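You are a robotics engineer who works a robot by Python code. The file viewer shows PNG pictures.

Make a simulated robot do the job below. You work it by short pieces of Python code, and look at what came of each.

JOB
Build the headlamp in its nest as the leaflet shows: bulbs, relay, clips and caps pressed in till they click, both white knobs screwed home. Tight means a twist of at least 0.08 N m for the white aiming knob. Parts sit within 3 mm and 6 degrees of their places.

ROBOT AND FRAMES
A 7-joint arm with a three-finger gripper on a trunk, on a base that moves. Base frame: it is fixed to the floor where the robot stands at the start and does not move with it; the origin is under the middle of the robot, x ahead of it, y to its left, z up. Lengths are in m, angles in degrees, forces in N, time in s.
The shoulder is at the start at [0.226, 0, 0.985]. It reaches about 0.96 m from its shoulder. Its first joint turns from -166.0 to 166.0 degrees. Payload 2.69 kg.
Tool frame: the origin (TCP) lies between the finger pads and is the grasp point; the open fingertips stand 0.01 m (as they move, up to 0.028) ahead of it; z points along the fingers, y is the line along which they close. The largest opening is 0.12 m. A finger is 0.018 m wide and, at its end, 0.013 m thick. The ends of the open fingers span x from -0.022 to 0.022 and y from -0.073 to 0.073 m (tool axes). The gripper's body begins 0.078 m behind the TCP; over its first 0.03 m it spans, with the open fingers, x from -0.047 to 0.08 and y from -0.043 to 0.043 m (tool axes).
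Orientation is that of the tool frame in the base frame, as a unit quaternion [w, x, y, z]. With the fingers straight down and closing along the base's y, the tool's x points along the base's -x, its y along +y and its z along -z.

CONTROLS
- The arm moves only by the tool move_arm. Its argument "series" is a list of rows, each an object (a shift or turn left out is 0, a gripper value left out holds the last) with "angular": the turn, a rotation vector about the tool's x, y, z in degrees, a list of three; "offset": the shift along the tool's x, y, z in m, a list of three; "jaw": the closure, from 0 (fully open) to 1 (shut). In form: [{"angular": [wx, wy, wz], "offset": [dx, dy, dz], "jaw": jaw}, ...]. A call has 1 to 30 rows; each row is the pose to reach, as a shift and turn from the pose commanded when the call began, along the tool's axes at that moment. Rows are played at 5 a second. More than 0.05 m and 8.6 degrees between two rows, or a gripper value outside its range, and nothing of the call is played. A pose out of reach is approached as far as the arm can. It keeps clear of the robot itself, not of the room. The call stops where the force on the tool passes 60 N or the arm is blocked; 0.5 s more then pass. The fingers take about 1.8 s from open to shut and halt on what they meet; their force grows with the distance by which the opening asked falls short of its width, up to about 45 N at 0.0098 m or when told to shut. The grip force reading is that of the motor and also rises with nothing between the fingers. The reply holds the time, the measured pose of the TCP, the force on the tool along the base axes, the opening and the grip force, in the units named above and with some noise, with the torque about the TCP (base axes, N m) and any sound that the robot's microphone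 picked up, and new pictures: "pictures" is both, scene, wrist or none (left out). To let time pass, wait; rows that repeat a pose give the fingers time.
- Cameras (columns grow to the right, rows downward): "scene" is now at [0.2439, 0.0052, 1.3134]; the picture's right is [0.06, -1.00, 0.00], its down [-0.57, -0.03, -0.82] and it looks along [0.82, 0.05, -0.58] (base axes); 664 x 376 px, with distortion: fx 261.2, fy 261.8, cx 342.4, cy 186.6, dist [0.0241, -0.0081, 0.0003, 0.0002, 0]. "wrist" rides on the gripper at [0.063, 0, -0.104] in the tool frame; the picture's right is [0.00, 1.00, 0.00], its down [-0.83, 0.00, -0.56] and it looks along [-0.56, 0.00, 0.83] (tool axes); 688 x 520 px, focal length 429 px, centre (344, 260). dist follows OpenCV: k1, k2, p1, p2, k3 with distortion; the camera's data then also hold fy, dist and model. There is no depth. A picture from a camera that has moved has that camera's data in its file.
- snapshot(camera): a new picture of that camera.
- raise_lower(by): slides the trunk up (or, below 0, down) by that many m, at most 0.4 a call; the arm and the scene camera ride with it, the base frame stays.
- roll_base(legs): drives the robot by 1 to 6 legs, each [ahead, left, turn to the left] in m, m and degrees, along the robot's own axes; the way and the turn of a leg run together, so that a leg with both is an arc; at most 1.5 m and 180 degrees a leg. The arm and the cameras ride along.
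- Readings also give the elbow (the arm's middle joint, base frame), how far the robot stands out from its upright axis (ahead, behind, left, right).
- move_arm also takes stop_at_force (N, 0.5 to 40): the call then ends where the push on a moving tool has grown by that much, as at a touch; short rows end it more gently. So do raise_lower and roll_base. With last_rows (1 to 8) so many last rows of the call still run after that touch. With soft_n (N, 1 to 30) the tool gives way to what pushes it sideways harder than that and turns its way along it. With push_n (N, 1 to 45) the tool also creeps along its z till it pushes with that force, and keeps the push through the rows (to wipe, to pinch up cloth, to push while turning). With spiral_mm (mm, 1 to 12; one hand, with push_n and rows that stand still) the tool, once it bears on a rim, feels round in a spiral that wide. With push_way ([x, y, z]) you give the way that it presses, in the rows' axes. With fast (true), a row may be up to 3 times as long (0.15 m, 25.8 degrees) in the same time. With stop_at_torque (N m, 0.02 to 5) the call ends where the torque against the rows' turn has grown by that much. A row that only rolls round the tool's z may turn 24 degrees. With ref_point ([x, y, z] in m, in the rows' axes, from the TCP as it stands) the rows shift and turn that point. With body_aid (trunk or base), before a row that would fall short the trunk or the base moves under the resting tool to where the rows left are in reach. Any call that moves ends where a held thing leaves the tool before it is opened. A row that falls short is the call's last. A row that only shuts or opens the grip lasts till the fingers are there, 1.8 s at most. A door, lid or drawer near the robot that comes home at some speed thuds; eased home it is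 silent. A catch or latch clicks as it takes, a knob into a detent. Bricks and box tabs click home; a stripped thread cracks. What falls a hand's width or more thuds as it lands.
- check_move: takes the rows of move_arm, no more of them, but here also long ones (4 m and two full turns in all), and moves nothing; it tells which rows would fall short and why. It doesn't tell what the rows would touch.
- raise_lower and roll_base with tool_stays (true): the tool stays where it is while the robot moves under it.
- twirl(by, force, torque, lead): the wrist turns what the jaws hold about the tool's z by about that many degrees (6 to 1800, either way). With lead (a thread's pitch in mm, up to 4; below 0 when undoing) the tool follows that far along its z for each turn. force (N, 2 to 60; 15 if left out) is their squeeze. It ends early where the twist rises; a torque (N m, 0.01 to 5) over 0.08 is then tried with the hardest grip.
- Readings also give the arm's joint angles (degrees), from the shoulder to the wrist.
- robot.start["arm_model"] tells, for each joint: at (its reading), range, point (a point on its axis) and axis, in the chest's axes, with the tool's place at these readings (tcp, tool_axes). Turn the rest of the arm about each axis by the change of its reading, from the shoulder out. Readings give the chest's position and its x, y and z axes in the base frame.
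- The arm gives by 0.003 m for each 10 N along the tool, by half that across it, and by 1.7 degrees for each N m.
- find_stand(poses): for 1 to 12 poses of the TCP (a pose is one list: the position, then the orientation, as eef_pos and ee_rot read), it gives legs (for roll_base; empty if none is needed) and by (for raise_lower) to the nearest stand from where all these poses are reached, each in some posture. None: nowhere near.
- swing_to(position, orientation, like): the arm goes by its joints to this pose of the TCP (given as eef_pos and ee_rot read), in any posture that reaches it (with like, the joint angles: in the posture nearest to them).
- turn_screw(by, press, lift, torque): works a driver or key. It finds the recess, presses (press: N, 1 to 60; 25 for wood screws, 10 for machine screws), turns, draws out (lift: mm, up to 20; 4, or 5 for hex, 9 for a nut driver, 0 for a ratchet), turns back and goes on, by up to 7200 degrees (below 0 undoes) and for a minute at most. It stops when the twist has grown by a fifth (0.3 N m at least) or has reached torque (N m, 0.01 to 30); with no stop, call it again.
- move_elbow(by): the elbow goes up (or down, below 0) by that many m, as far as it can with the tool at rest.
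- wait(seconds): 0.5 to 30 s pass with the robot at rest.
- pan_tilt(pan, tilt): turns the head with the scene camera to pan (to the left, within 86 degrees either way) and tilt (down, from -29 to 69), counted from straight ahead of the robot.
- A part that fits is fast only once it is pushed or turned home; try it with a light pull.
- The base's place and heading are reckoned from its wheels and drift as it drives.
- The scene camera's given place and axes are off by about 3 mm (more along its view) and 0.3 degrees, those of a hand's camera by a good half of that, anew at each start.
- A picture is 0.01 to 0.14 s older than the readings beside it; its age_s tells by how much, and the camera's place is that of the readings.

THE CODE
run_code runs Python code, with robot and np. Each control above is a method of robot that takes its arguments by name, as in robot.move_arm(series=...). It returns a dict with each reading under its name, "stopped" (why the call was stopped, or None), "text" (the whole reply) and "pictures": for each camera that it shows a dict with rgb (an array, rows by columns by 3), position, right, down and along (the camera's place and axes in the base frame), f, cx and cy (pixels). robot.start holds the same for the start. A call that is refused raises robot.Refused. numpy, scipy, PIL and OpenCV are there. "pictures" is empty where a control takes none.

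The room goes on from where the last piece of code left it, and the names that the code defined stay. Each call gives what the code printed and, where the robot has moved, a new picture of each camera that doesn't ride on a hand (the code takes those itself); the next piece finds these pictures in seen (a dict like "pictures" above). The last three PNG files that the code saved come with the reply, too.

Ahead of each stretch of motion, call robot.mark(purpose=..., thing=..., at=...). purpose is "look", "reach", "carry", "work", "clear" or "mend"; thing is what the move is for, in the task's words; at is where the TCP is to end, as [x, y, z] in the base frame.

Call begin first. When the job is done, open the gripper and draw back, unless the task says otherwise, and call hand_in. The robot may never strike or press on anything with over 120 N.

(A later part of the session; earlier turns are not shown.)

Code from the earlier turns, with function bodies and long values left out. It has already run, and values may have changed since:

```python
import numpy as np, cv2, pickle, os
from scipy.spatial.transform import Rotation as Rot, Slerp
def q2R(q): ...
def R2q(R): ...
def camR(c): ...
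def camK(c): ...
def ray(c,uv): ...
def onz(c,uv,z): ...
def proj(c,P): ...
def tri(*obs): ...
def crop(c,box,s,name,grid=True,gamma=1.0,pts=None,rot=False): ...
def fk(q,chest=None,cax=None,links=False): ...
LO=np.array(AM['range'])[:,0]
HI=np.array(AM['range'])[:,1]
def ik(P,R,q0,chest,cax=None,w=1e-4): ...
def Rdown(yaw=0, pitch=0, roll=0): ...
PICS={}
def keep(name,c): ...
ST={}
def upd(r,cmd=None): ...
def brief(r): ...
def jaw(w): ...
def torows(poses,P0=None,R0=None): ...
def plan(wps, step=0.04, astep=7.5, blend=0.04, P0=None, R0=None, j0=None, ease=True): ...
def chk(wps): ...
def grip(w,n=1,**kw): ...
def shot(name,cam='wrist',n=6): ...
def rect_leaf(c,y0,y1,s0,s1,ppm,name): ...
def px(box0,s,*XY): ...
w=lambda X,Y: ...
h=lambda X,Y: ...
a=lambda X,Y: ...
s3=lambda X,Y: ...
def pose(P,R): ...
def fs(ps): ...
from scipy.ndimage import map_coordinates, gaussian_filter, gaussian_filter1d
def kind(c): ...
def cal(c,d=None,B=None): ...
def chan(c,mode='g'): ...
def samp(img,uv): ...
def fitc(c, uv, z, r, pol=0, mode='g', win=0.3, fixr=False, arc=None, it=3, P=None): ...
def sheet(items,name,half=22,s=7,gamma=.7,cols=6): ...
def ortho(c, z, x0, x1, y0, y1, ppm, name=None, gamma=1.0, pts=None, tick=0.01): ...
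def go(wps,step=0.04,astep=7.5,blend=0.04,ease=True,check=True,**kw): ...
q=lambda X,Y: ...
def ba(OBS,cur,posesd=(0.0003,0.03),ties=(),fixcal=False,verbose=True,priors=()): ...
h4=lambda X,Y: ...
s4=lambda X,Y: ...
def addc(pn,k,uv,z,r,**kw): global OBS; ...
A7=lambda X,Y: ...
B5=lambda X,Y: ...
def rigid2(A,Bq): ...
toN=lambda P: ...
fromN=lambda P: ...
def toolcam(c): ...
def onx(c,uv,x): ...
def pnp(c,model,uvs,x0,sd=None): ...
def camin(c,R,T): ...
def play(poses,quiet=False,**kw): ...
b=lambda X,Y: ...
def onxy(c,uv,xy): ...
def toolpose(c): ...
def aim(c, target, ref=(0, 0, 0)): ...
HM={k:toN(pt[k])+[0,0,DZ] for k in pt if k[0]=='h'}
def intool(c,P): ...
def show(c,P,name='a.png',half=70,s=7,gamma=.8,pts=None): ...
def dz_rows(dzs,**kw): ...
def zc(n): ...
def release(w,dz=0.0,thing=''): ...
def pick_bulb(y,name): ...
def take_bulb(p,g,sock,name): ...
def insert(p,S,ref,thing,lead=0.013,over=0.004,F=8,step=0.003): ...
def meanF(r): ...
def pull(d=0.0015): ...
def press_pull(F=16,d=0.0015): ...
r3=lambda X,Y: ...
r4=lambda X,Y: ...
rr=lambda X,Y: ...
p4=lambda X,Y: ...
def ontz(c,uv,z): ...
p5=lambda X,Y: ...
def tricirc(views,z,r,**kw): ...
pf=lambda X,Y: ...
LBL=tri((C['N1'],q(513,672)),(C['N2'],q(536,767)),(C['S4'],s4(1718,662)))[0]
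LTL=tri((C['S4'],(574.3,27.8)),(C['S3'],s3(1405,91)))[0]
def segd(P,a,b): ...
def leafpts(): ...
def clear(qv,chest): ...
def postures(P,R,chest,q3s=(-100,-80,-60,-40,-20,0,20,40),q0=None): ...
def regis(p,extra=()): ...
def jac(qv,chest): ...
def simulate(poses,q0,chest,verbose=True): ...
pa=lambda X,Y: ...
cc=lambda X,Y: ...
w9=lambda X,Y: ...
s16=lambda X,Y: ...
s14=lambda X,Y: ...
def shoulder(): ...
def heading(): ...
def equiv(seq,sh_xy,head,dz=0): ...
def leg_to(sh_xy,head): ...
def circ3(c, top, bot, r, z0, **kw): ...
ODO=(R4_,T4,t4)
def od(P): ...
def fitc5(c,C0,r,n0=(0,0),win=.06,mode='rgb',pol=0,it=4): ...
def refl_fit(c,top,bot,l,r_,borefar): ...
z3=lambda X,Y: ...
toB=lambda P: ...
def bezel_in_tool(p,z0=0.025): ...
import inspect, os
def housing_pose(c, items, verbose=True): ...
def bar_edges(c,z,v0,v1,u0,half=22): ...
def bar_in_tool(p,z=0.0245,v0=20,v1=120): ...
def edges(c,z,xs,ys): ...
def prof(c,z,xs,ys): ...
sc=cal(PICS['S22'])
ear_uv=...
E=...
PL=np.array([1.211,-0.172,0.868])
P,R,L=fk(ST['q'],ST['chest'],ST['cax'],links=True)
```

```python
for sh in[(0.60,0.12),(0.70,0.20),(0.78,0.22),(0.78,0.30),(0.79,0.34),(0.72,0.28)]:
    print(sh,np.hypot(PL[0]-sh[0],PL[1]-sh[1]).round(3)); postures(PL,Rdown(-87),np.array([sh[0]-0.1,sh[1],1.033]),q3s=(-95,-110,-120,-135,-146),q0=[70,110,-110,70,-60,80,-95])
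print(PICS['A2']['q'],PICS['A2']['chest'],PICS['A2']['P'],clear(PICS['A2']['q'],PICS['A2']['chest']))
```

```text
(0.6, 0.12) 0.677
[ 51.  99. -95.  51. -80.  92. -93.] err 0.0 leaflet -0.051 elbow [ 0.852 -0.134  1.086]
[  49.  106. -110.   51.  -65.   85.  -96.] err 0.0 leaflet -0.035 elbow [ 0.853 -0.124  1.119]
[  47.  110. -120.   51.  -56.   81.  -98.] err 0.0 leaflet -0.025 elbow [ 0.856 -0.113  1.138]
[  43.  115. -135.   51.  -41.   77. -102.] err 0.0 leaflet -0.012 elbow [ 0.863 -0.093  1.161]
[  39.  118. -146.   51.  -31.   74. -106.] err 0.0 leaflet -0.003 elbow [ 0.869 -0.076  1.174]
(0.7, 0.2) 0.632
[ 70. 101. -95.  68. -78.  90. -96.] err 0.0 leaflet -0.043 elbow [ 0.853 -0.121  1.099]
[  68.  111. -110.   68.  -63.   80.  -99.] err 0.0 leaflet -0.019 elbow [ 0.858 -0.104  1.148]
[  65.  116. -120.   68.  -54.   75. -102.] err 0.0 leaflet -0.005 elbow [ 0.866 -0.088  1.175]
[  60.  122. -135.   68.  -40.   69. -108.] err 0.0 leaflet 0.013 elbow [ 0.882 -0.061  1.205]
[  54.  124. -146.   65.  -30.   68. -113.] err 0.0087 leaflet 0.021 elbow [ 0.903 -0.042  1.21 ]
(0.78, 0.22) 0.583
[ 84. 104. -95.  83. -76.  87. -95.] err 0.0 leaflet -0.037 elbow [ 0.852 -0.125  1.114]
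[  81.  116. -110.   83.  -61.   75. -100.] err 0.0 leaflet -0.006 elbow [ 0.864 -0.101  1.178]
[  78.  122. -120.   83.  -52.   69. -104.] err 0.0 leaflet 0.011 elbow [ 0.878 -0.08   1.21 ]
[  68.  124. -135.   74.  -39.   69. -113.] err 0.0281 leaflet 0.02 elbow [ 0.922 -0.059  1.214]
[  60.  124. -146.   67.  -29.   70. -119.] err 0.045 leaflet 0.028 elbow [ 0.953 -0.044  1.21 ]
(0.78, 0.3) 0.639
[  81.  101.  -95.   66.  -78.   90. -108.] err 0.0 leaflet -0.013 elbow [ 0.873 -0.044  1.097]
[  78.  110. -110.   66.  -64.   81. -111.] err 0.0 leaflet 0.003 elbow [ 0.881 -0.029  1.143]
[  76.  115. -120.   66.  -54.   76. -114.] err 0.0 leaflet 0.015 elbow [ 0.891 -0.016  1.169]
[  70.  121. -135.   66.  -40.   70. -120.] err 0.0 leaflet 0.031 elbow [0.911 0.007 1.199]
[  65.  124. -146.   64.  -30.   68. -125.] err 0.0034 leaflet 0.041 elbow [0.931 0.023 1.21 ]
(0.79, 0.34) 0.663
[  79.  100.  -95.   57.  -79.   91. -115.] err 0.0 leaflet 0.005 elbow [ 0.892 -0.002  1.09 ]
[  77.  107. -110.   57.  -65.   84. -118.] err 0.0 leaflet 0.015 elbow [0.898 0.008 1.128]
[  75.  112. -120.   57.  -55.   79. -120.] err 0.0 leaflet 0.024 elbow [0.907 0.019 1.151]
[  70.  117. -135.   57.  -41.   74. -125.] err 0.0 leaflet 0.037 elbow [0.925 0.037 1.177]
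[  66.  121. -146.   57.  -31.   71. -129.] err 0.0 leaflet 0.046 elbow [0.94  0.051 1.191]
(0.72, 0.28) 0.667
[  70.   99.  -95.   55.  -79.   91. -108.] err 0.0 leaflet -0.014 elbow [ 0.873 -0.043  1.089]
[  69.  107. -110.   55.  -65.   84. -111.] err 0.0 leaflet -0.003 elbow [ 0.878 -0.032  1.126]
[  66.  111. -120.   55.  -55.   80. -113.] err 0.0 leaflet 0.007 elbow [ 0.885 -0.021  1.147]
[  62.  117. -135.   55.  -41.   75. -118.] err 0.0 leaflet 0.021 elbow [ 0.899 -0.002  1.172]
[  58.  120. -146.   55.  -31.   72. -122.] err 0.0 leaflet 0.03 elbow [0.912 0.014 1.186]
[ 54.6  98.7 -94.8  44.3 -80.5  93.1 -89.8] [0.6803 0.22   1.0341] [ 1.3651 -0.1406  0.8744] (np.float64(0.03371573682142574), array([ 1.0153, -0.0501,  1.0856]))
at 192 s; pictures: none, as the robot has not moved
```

```python
for Q in [(0.05,0.55,0.05),(0.2,0.65,0.05),(0.1,0.7,0.3)]:
    out=[]
    for k,p in PICS.items():
        X=(np.array(Q)-p['position'])@camR(p)
        if X[2]>0.1 and abs(X[0]/X[2])<1.4:
            u=proj(p,Q)[0]; h_,w_=p['rgb'].shape[:2]
            if 0<u[0]<w_ and 0<u[1]<(h_ if kind(p)=='scene' else 440): out.append((k,u.round().tolist()))
    print(Q,out)
print('bench edge',onz(sc,(75,143),0.8),onz(sc,(0,335),0.8))
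def test(seq,sh,head):
    e=equiv(seq,sh,head); print(sh,head,[round(float(np.hypot(P[0]-sh[0],P[1]-sh[1])),3) for P,R in seq],robot.check_move(series=torows([(P,R,None) for P,R in e]))['text'][:400])
seq=[((0.85,0.25,0.97),Rdown(-170)),((0.818,0.373,0.93),Rdown(-62)),((0.818,0.373,0.86),Rdown(-62)),((0.818,0.373,0.96),Rdown(-62)),((0.902,0.027,0.96),Rdown(-90)),((0.902,0.027,0.918),Rdown(-90))]
for sh in[(0.513,0.277),(0.55,0.25),(0.55,0.30)]: test(seq,sh,-21)
seq=[((0.95,0.1,0.97),Rdown(-170)),((1.1,0.0,0.97),Rdown(-88)),((1.213,-0.13,0.93),Rdown(-87)),((1.213,-0.13,0.866),Rdown(-87)),((1.1,0.03,0.98),Rdown(-88)),((0.863,0.103,0.98),Rdown(-90)),((0.863,0.103,0.93),Rdown(-90))]
for sh in[(0.72,0.34),(0.73,0.32),(0.75,0.34)]: test(seq,sh,-21)
```

```text
(0.05, 0.55, 0.05) [('R4', [219.0, 318.0]), ('R5', [222.0, 329.0]), ('R6', [222.0, 331.0]), ('F1', [69.0, 155.0]), ('F2', [54.0, 163.0]), ('A4', [200.0, 388.0]), ('A5', [193.0, 402.0]), ('A6', [193.0, 402.0]), ('Z5', [647.0, 224.0]), ('Z6', [656.0, 227.0]), ('Z7', [648.0, 217.0]), ('G3', [632.0, 236.0]), ('G4', [636.0, 240.0]), ('G5', [633.0, 242.0]), ('G6', [628.0, 231.0])]
(0.2, 0.65, 0.05) [('R4', [175.0, 277.0]), ('R5', [177.0, 288.0]), ('R6', [176.0, 291.0]), ('F1', [94.0, 90.0]), ('F2', [79.0, 95.0]), ('A4', [157.0, 345.0]), ('A5', [148.0, 358.0]), ('A6', [148.0, 358.0]), ('Z5', [579.0, 255.0]), ('Z6', [586.0, 259.0]), ('Z7', [581.0, 248.0]), ('G3', [565.0, 266.0]), ('G4', [568.0, 271.0]), ('G5', [565.0, 273.0]), ('G6', [563.0, 261.0])]
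(0.1, 0.7, 0.3) [('R4', [130.0, 370.0]), ('R5', [132.0, 385.0]), ('R6', [130.0, 388.0]), ('Z5', [662.0, 331.0]), ('Z6', [674.0, 338.0]), ('Z7', [664.0, 321.0]), ('G3', [646.0, 343.0]), ('G4', [651.0, 349.0]), ('G5', [647.0, 351.0]), ('G6', [641.0, 335.0])]
bench edge [1.4024 0.9445 0.8   ] [0.9101 0.9551 0.8   ]
(0.513, 0.277) -21 [0.338, 0.32, 0.32, 0.32, 0.462, 0.462] would fall short: row 2, 3, 4, 5 (row 2: joint 2, 7 at its end (1 is at the shoulder); short by 0.07 m and 131.0 degrees; another posture of the arm reaches the last pose; with body_aid the robot looks for a place from which the rows are in reach)
(0.55, 0.25) -21 [0.3, 0.295, 0.295, 0.295, 0.417, 0.417] would fall short: row 2, 3, 4, 5 (row 2: joint 2, 7 at its end (1 is at the shoulder); short by 0.074 m and 137.0 degrees; another posture of the arm reaches the last pose; with body_aid the robot looks for a place from which the rows are in reach)
(0.55, 0.3) -21 [0.304, 0.278, 0.278, 0.278, 0.445, 0.445] would fall short: row 2, 3, 4, 5 (row 2: joint 2, 7 at its end (1 is at the shoulder); short by 0.069 m and 129.0 degrees; another posture of the arm reaches the last pose; with body_aid the robot looks for a place from which the rows are in reach)
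(0.72, 0.34) -21 [0.332, 0.51, 0.681, 0.681, 0.49, 0.277, 0.277] would fall short: row 2, 3, 4, 5, 6 (row 2: the arm would meet the robot's body; short by 0.068 m and 104.0 degrees; another posture of the arm reaches the last pose; with body_aid the robot looks for a place from which the rows are in reach)
(0.73, 0.32) -21 [0.311, 0.489, 0.66, 0.66, 0.47, 0.255, 0.255] would fall short: row 2, 3, 4, 5, 6 (row 2: the arm would meet the robot's body; short by 0.07 m and 108.0 degrees; another posture of the arm reaches the last pose; with body_aid the robot looks for a place from which the rows are in reach)
(0.75, 0.34) -21 [0.312, 0.488, 0.66, 0.66, 0.468, 0.263, 0.263] would fall short: row 2, 3, 4, 5, 6 (row 2: the arm would meet the robot's body; short by 0.068 m and 104.0 degrees; another posture of the arm reaches the last pose; with body_aid the robot looks for a place from which the rows are in reach)
at 192 s; pictures: scene
```

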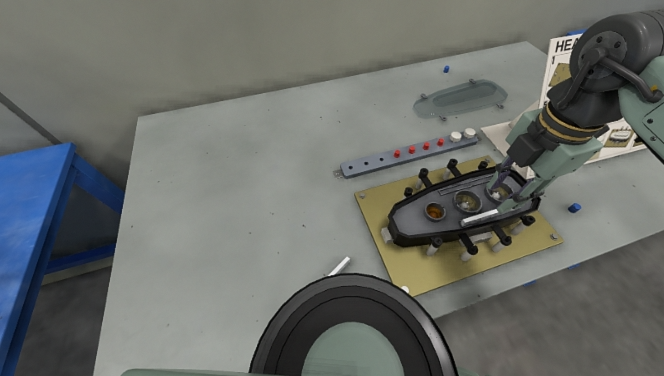

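```python
def torows(poses,P0=None,R0=None):
    P0=ST['cP'] if P0 is None else P0; R0=ST['cR'] if R0 is None else R0
    rows=[]; last=np.zeros(3)
    for P,R,j in poses:
        v=Rot.from_matrix(R0.T@R).as_rotvec(degrees=True); n=np.linalg.norm(v)
        if n>1e-6:
            alt=v*(n-360)/n
            if np.linalg.norm(alt-last)<np.linalg.norm(v-last): v=alt
        last=v
        d={'offset':[float(x) for x in R0.T@(np.array(P)-P0)],'angular':[float(x) for x in v]}
        if j is not None: d['jaw']=float(j)
        rows.append(d)
    return rows
seq=[((0.85,0.2,0.97),Rdown(-200)),((0.84,0.3,0.97),Rdown(-130)),((0.818,0.373,0.93),Rdown(-62)),((0.818,0.373,0.86),Rdown(-62)),((0.818,0.373,0.96),Rdown(-62)),((0.902,0.027,0.96),Rdown(-90)),((0.902,0.027,0.918),Rdown(-90))]
for sh in[(0.513,0.277),(0.506,0.448),(0.55,0.30)]: test(seq,sh,-21)
seq=[((0.95,0.1,0.97),Rdown(-190)),((1.1,0.0,0.97),Rdown(-110)),((1.213,-0.13,0.93),Rdown(-87)),((1.213,-0.13,0.866),Rdown(-87)),((1.1,0.03,0.98),Rdown(-88)),((0.863,0.103,0.98),Rdown(-90)),((0.863,0.103,0.93),Rdown(-90))]
for sh in[(0.72,0.34),(0.73,0.32),(0.75,0.34)]: test(seq,sh,-21)
```

```text
(0.513, 0.277) -21 [0.346, 0.328, 0.32, 0.32, 0.32, 0.462, 0.462] every row is in reach
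(0.506, 0.448) -21 [0.424, 0.365, 0.321, 0.321, 0.321, 0.578, 0.578] every row is in reach
(0.55, 0.3) -21 [0.316, 0.29, 0.278, 0.278, 0.278, 0.445, 0.445] every row is in reach
(0.72, 0.34) -21 [0.332, 0.51, 0.681, 0.681, 0.49, 0.277, 0.277] every row is in reach
(0.73, 0.32) -21 [0.311, 0.489, 0.66, 0.66, 0.47, 0.255, 0.255] every row is in reach
(0.75, 0.34) -21 [0.312, 0.488, 0.66, 0.66, 0.468, 0.263, 0.263] every row is in reach
at 192 s; pictures: scene
```

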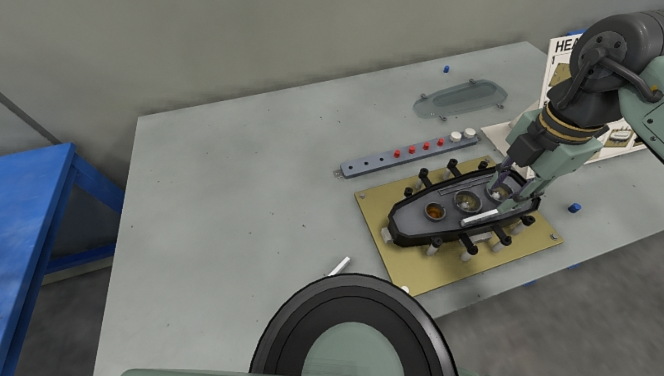

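```python
robot.mark(purpose='reach',thing='light guide',at=[0.818,0.372,0.86])
r=robot.roll_base(legs=[[-0.14,-0.04,0]]); upd(r); brief(r); print(r['robot x, y, heading'],shoulder())
s=shot('S23','scene'); crop(s,(0,0,664,376),2,'a.png')
sc=cal(s); ortho(sc,0.835,0.74,0.88,0.28,0.48,5000,'b.png',gamma=1.5)
```

```text
t 193.2 P [0.6862, 0.0566, 0.9684] ypr [90.5 -0.2  0. ] F [0.3, 0.0, -0.3] T [0.0, -0.04, 0.02] w 0.0335 g 0.2 q [107.5, 107.9, -72.1, 120.5, -65.7, 95.6, 85.3]  
[0.3079, 0.481, -21.2] [0.5191 0.4015 1.0325]
at 193 s; pictures: scene, a.png, b.png
```

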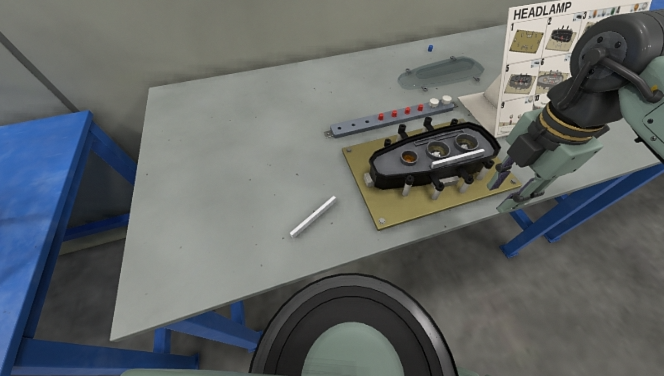

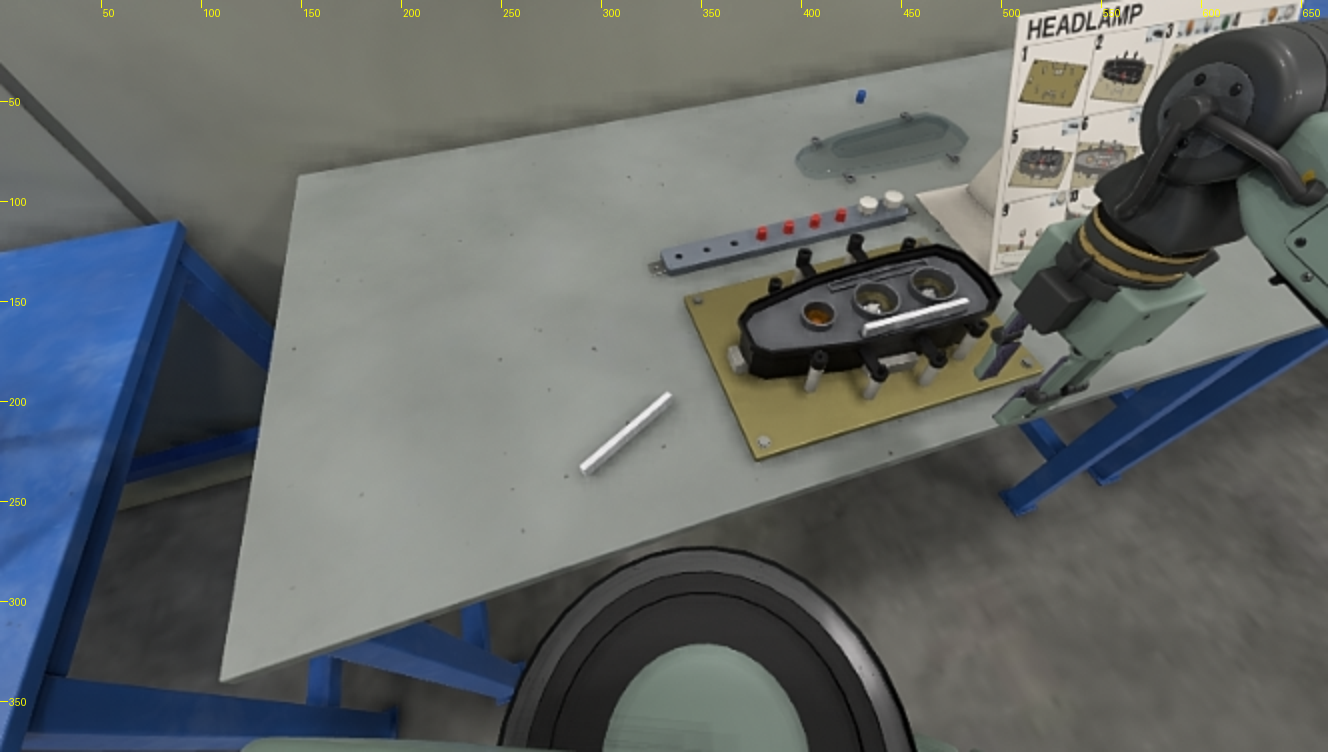

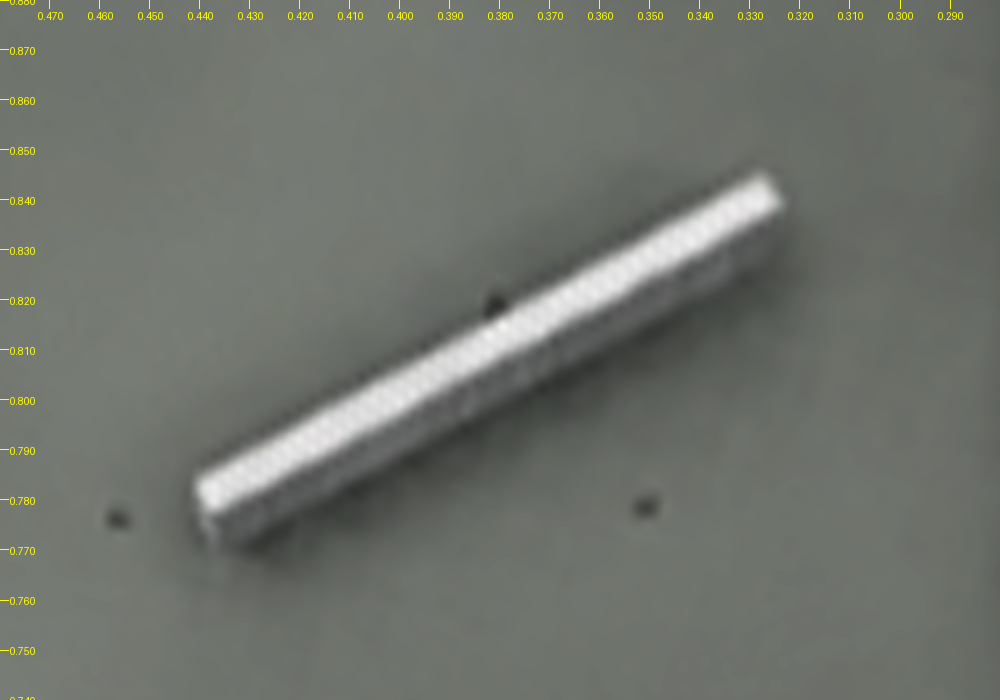

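```python
Rb=Rdown(-61.5); Cb=np.array([0.8115,0.3822,0.835]); Pg=Cb+Rb@[-0.007,0,0]
robot.mark(purpose='reach',thing='light guide',at=[float(Pg[0]),float(Pg[1]),0.86])
wps=[((0.76,0.16,0.965),Rdown(-200),None),((0.80,0.28,0.955),Rdown(-130),None),((Pg[0],Pg[1]-0.005,0.925),Rdown(-70),None),((Pg[0],Pg[1],0.893),Rb,None)]
r=go(wps,astep=8.2)
c=shot('G7')
crop(c,(0,0,688,520),2,'a.png',gamma=1)
```

```text
t 199.2 P [0.8159, 0.3761, 0.8905] ypr [-61.6  -0.3  -0.2] F [-0.2, 1.0, 0.1] T [-0.01, 0.01, 0.04] w 0.0335 g 0.0 q [55.0, 96.8, -74.2, 140.0, -73.2, 94.6, -52.8]  
   > joints allow a turn about the tool's z of: [230.0, -120.0]
at 199 s; pictures: scene, a.png
```

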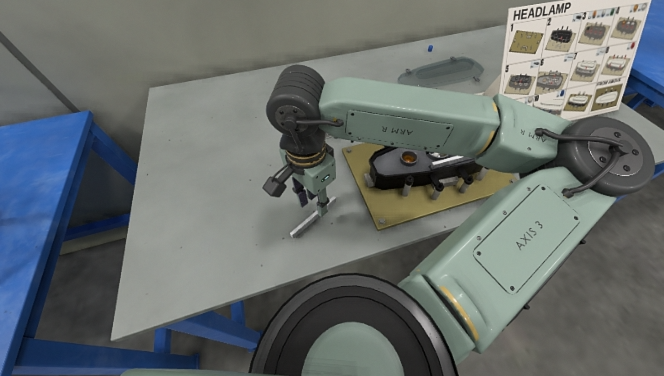

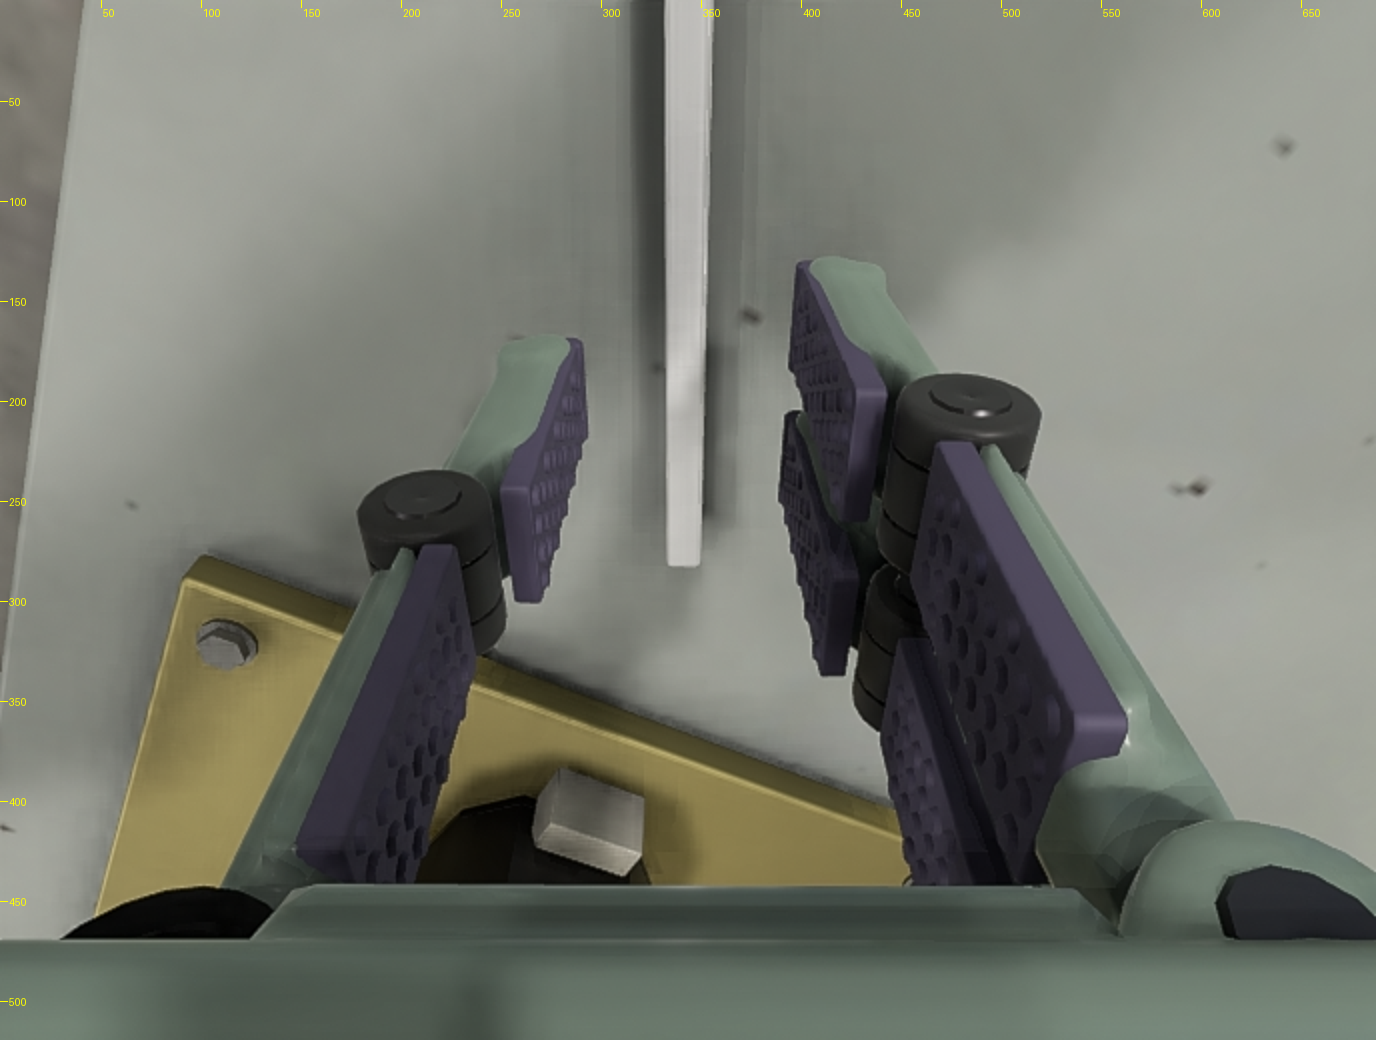

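```python
g7=cal(PICS['G7'])
L,Rr=bar_edges(g7,0.835,10,275,lambda v:343-2*v/280); M=(L+Rr)/2
d=np.linalg.svd(M-M.mean(0))[2][0]; d=d*np.sign(d[1]); Tp,Rp=toolpose(g7)
dang=np.degrees(np.arctan2(d[1],d[0])-np.arctan2(Rp[1,0],Rp[0,0]))
e2=onz(g7,(341.5,282.6),0.835); e2=M.mean(0)+d*((e2-M.mean(0))@d)
print('w',np.median(np.linalg.norm(L-Rr,axis=1)),'dang',dang,'end',e2,Tp)
tgt=e2+d*(0.0641-0.007); tgt[2]=0.8595
Rg=Rot.from_euler('z',dang,degrees=True).as_matrix()@ST['cR']; Pg=aim(g7,tgt); print(Pg,ST['cP'])
robot.mark(purpose='reach',thing='light guide',at=[float(x) for x in Pg])
r=go([(Pg+[0,0,0.015],Rg,jaw(0.024)),(Pg,Rg,jaw(0.016))],step=0.015)
r=grip(0.004)
c=shot('G8')
crop(c,(0,0,688,520),2,'a.png',gamma=1); print(toolpose(cal(c))[0])
```

```text
w 0.007723791071090482 dang -0.5919841563827305 end [0.8426 0.3278 0.835 ] [0.8165 0.3775 0.8905]
[0.8139 0.3767 0.862 ] [0.8148 0.376  0.893 ]
t 200.4 P [0.8133, 0.3774, 0.8619] ypr [-62.   -0.3  -0. ] F [1.0, 0.1, -0.8] T [-0.01, -0.02, 0.03] w 0.0164 g 0.0 q [55.0, 95.1, -79.3, 141.7, -78.1, 92.5, -51.8]  
   > joints allow a turn about the tool's z of: [230.0, -120.0]
t 202.0 P [0.8132, 0.3774, 0.8619] ypr [-62.    0.    0.2] F [-0.3, -1.0, -0.2] T [0.01, -0.03, -0.02] w 0.008 g 26.9 q [55.1, 95.2, -79.2, 142.0, -78.5, 92.4, -51.6]  
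   > mean force: [-0.14, 0.02, 0.11]
   > joints allow a turn about the tool's z of: [230.0, -120.0]
[0.8133 0.3787 0.8608]
at 202 s; pictures: scene, a.png
```

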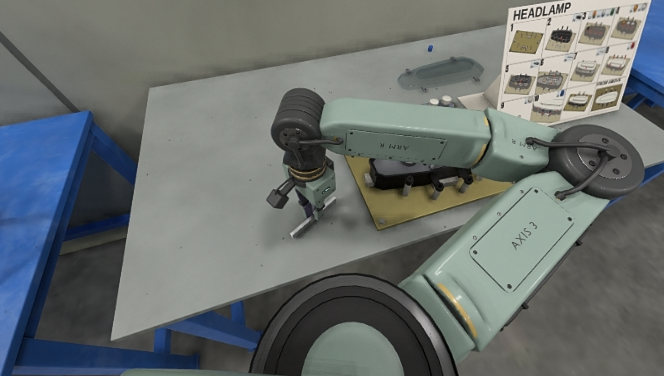

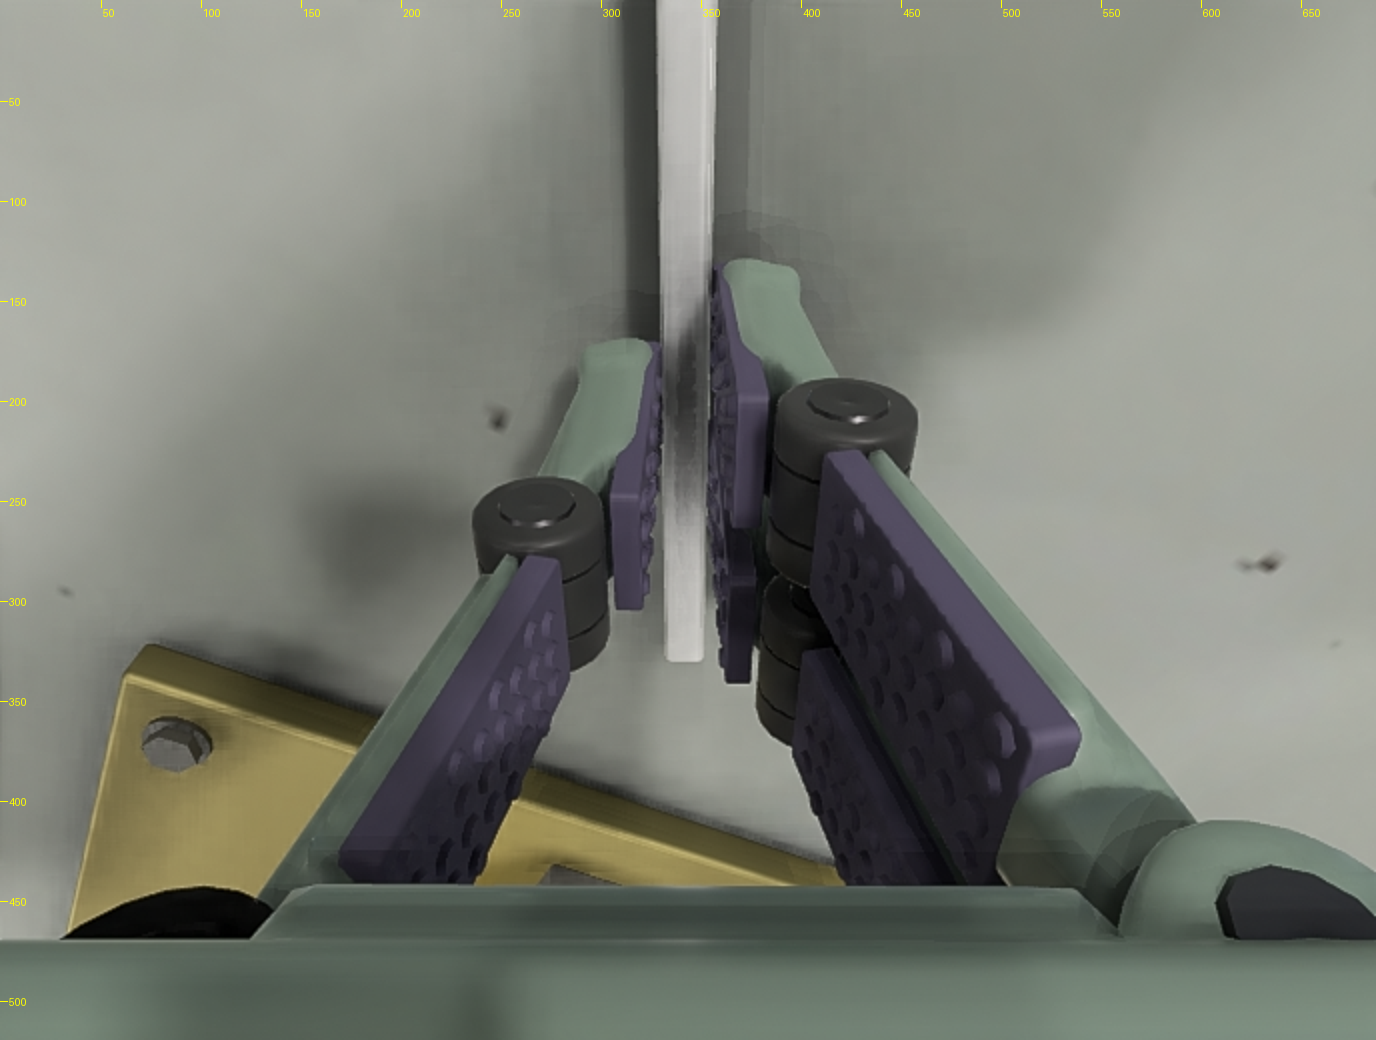

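```python
def feats(sc,R2,T2):
    out={}
    def W(P): return np.r_[R2@np.array(P[:2])+T2,P[2]]
    for k,P,r_,kw in [('s',np.r_[HM['hs1'][:2],0.8875],0.0185,dict(win=.25)),('m',np.r_[HM['hs2'][:2],0.8875],0.0256,dict(win=.2)),('r1',(1.058,0.238,0.8315),0.0054,dict(win=.6,pol=1)),('r2',(1.058,0.196,0.8315),0.0054,dict(win=.6,pol=1)),('r3',(1.058,0.154,0.8315),0.0054,dict(win=.6,pol=1))]:
        Q=W(P)
        if k[0]=='r': f=fitc(sc,None,Q[2],r_,P=Q,**kw); out[k]=f['C']
        else:
            # bright ring: match its centre line
            g=chan(sc,'g'); th=np.linspace(0,6.283,60,endpoint=False); D=np.c_[np.cos(th),np.sin(th),0*th]; best=None
            for dx in np.arange(-0.008,0.0081,0.0004):
                for dy in np.arange(-0.008,0.0081,0.0004):
                    C=Q+[dx,dy,0]; v=samp(g,proj(sc,C+r_*D)).mean()-.5*samp(g,proj(sc,C+(r_-.004)*D)).mean()-.5*samp(g,proj(sc,C+(r_+.004)*D)).mean()
                    if best is None or v>best[0]: best=(v,C)
            out[k]=best[1]
    return out
f22=feats(cal(PICS['S22']),ODO[0],ODO[1]); f23=feats(cal(PICS['S23']),ODO[0],ODO[1])
for k in f22: print(k,f22[k],f23[k],(f23[k]-f22[k])[:2]*1e3)
sh_=np.mean([f23[k]-f22[k] for k in f22],0); print(sh_)
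tc=toolcam(PICS['G8']); eb=onz(tc,(342.3,330.3),0.0255); print('end in tool',eb)
Gc=np.array([0.9015,0.0357,0.876])+sh_
Rf=Rdown(-89.7); Pg=Gc-Rf@[eb[0]+0.0641,0,0.0425]; print(Pg)
P=ST['cP'].copy()
wps=[(P+[0.003,-0.008,0.085],None,None),((0.87,0.2,0.965),Rdown(-78),None),((Pg[0],Pg[1]+0.004,0.965),Rf,None),((Pg[0],Pg[1],0.931),Rf,None)]
simulate(plan(wps),ST['q']+[21.2,0,0,0,0,0,0],shoulder()-[0.1,0,0])
robot.mark(purpose='carry',thing='light guide',at=[float(x) for x in Pg])
r=go(wps,blend=0.03)
c=shot('G9'); s=shot('S24','scene')
crop(c,(0,0,688,520),2,'a.png',gamma=.7)
g9=cal(c); ortho(g9,0.8805,0.80,0.94,-0.07,0.11,7000,'b.png',gamma=.7)
```

```text
s [0.8629 0.1374 0.8875] [0.8629 0.139  0.8875] [0.  1.6]
m [0.8628 0.0625 0.8875] [0.864  0.0641 0.8875] [1.2 1.6]
r1 [1.0604 0.2448 0.8315] [1.0601 0.2471 0.8315] [-0.3639  2.3541]
r2 [1.0608 0.2034 0.8315] [1.06   0.2058 0.8315] [-0.7576  2.467 ]
r3 [1.0618 0.1612 0.8315] [1.061  0.1638 0.8315] [-0.7569  2.6008]
[-0.0001  0.0021  0.    ]
end in tool [-0.0577 -0.      0.0255]
[0.9014 0.0314 0.9185]
end q [ 90.  95. -75.  93. -84. 104. -86.] elbow [0.552 0.043 1.074] min leaflet clearance 0.146 at row 12 min elbow z 1.074
t 205.2 P [0.9011, 0.0312, 0.9275] ypr [-89.7   0.    0.2] F [0.3, -0.5, 0.3] T [0.02, 0.03, -0.01] w 0.008 g 34.5 q [70.4, 100.4, -80.7, 92.8, -79.0, 98.5, -87.4]  
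   > joints allow a turn about the tool's z of: [250.0, -80.0]
at 205 s; pictures: scene, a.png, b.png
```

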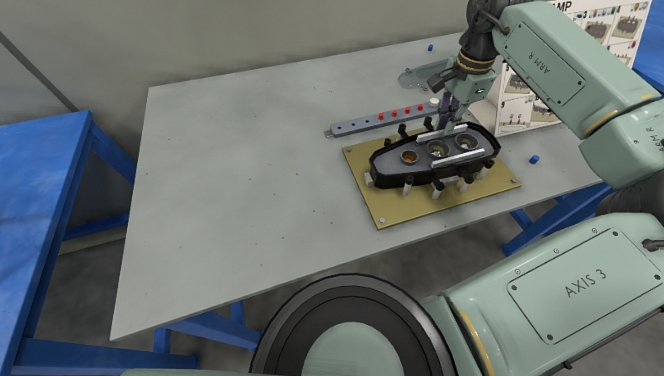

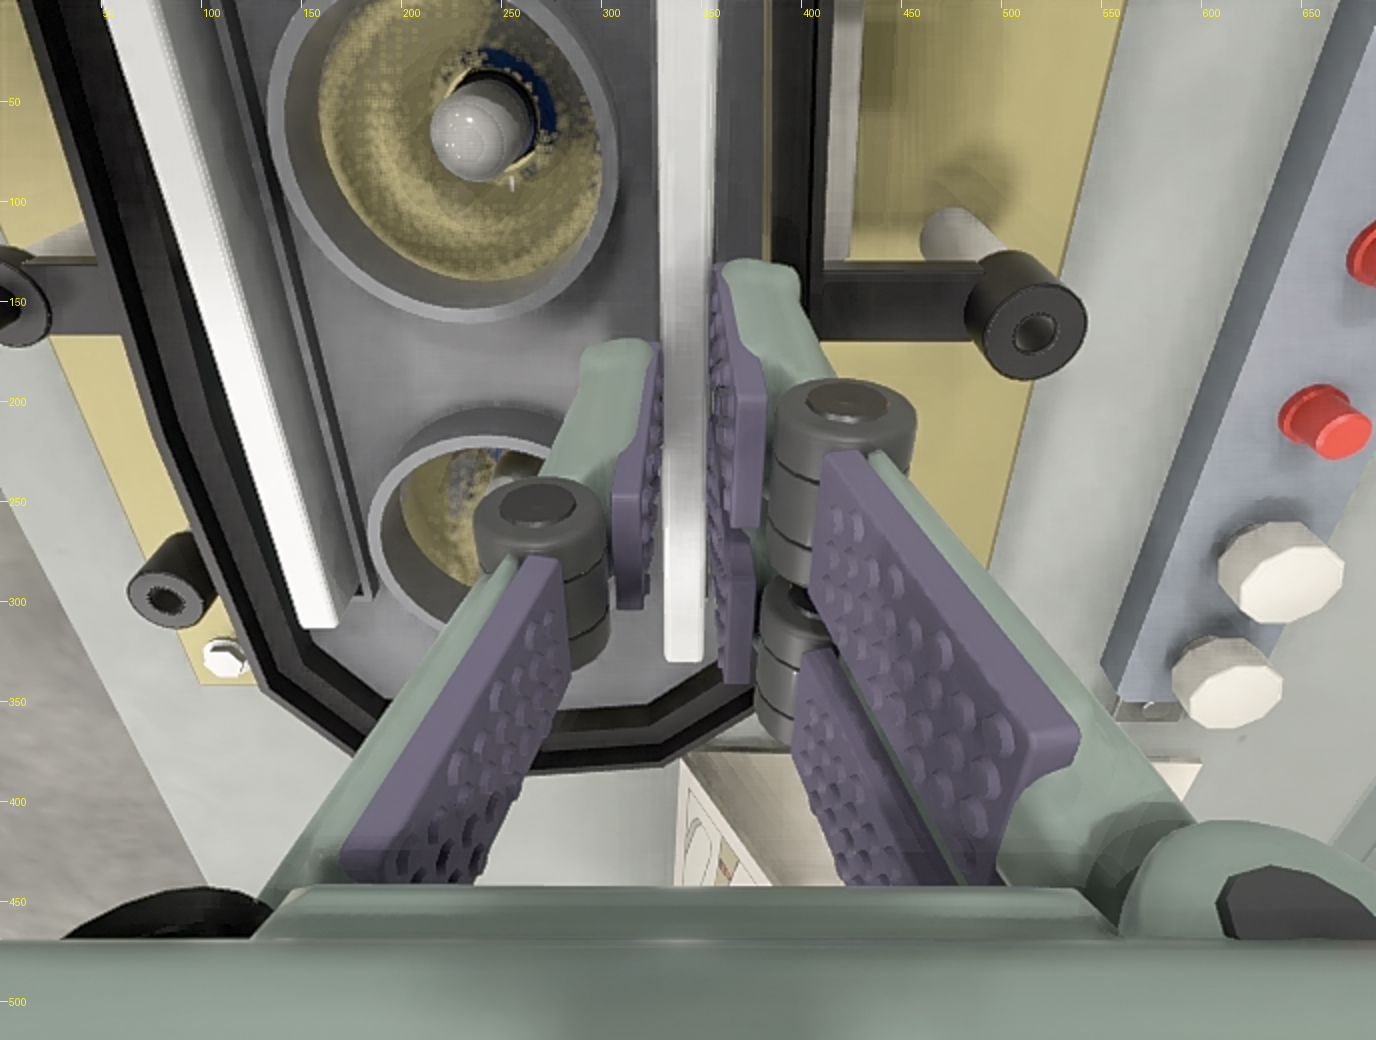

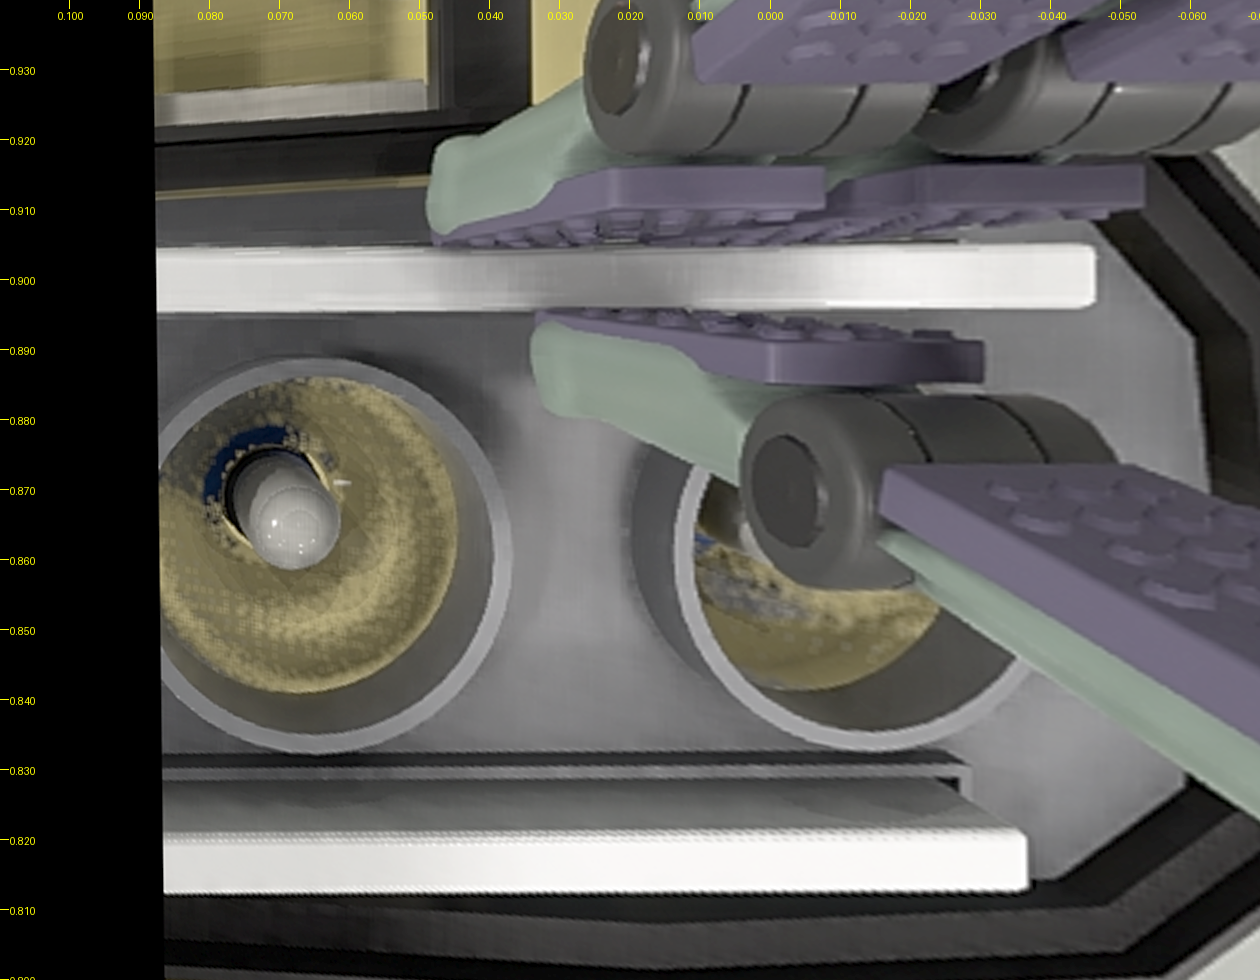

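```python
mz=fitc(g9,None,0.8875,0.0244,win=.08,P=[0.8625,0.066],arc=(130,400)); print(mz['C'],mz['r'],mz['res'])
zc_=g9['position'][2]; dz_=(zc_-0.8875)*(1-0.02438/mz['r']); print('bezel higher by',dz_)
zw=0.8805+dz_
mz=fitc(g9,None,0.8875+dz_,0.0244,win=.06,P=mz['C'],arc=(130,400)); bz=fitc(g9,None,0.8875+dz_,0.0244,win=.06,P=[0.8628,-0.010],arc=(70,210),fixr=True,pol=1); print(mz['C'],bz['C'],bz['res'])
for y0 in(0.08,0.03,-0.015): print('near wall',y0,edges(g9,zw,np.arange(0.826,0.8325,0.0001),np.linspace(y0-.005,y0+.005,20)))
print('far outer',edges(g9,zw,np.arange(0.9035,0.909,0.0001),np.linspace(0.065,0.085,20)))
print('far inner',edges(g9,zw,np.arange(0.892,0.8965,0.0001),np.linspace(0.04,0.05,20)))
ys=np.arange(-0.032,-0.023,0.0001); uv=proj(g9,np.c_[np.full(len(ys),0.8282),ys,np.full(len(ys),zw)]); p=gaussian_filter1d(samp(chan(g9,'g'),uv),2); d=np.gradient(p); print('end',ys[d.argmax()],ys[d.argmin()])
Tp,Rp=toolpose(g9); tc=toolcam(PICS['G9']); L,Rr=bar_edges(tc,0.0255,10,120,lambda v:343); L2,R2_=bar_edges(tc,0.0255,308,326,lambda v:342,half=14); M=(np.r_[L,L2]+np.r_[Rr,R2_])/2; pf_=np.polyfit(M[:,0],M[:,1],1); print(pf_,np.median(np.linalg.norm(L-Rr,axis=1)))
for xt in(eb[0]+0.1283,eb[0]): print('bottom',Tp+Rp@[xt,np.polyval(pf_,xt),0.0425])
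crop(PICS['G9'],(320,280,380,340),14,'a.png',gamma=1.0); crop(PICS['G9'],(300,0,400,80),11,'b.png',gamma=.7)
```

```text
[0.8624 0.0663 0.8875] 0.024338561459361353 0.07473479399202329
bezel higher by -0.00024350304922630926
[0.8623 0.0663 0.8873] [ 0.8627 -0.0096  0.8873] 0.12029183939440094
near wall 0.08 [(np.float64(0.8285), np.float64(4.4)), (np.float64(0.8301), np.float64(-5.7)), (np.float64(0.8322), np.float64(4.5))]
near wall 0.03 [(np.float64(0.8287), np.float64(8.0)), (np.float64(0.8304), np.float64(-9.4)), (np.float64(0.8323), np.float64(4.8))]
near wall -0.015 [(np.float64(0.8289), np.float64(5.3)), (np.float64(0.8306), np.float64(-8.0)), (np.float64(0.8323), np.float64(4.5))]
far outer [(np.float64(0.9047), np.float64(-14.0))]
far inner [(np.float64(0.8956), np.float64(18.2))]
end -0.024499999999999786 -0.027299999999999866
[ 0.0047 -0.0002] 0.007868478767457339
bottom [0.9002 0.1021 0.884 ]
bottom [ 0.9011 -0.0262  0.8841]
at 205 s; pictures: a.png, b.png
```

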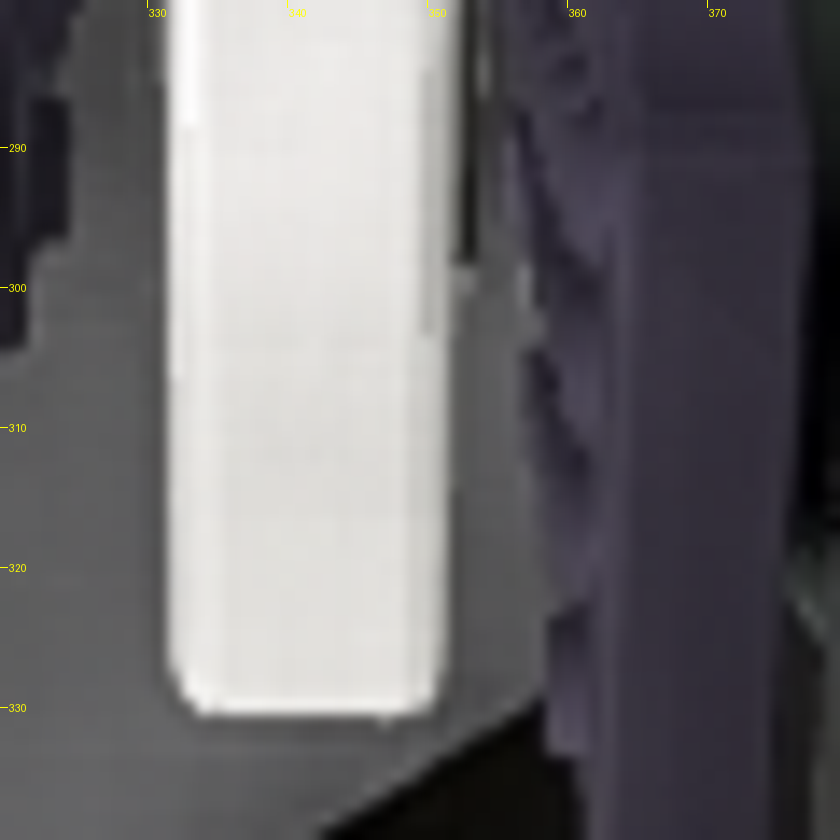

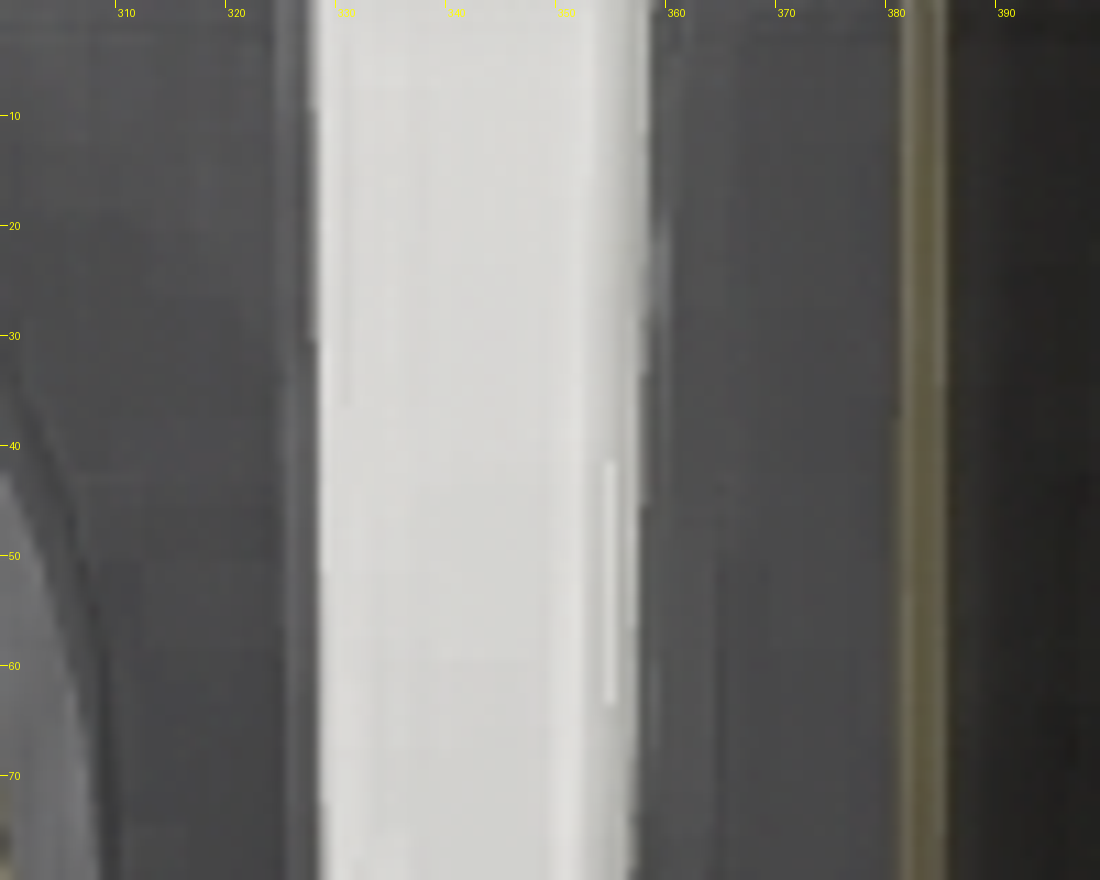

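```python
Pin=ST['cP']+[0.0002,0.0002,-0.0085]
ps=[(Pin+[0,0,d],ST['cR'],None) for d in [0.0065,0.0045,0.003,0.0015,0,-0.0015,-0.003,-0.0045]]
r=play(ps,stop_at_force=3); print(Pin,ST['cP'])
c=shot('G10'); s=shot('S25','scene')
crop(c,(0,0,688,520),2,'a.png',gamma=.7)
g=cal(c); mz=fitc(g,None,0.8875,0.0244,win=.08,P=[0.8625,0.066],arc=(130,400)); print(mz['C'],mz['r'],toolpose(g)[0])
print('ring top below TCP',(g['position'][2]-0.8875)*0.02438/mz['r']-(g['position'][2]-toolpose(g)[0][2]))
crop(s,(390,100,510,185),10,'b.png',gamma=.7)
```

```text
t 206.6 P [0.9014, 0.0312, 0.9254] ypr [-89.7   0.    0.2] F [-0.4, 0.1, -0.3] T [-0.01, 0.0, 0.02] w 0.008 g 34.8 q [70.2, 100.2, -80.9, 92.9, -79.3, 98.3, -87.3] STOP: stopped in row 4: the force on the tool changed by as much as was asked; the commanded pose now lies on the row's line, as far along as the tool got
   > joints allow a turn about the tool's z of: [260.0, -80.0]
   > stopped in row 4: the force on the tool changed by as much as was asked; the commanded pose now lies on the row's line, as far along as the tool got
[0.9016 0.0316 0.9225] [0.9016 0.0316 0.9254]
[0.8627 0.0663 0.8875] 0.02447875321180033 [0.9023 0.0324 0.9243]
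ring top below TCP 0.03619454632009725
at 207 s; pictures: scene, a.png, b.png
```

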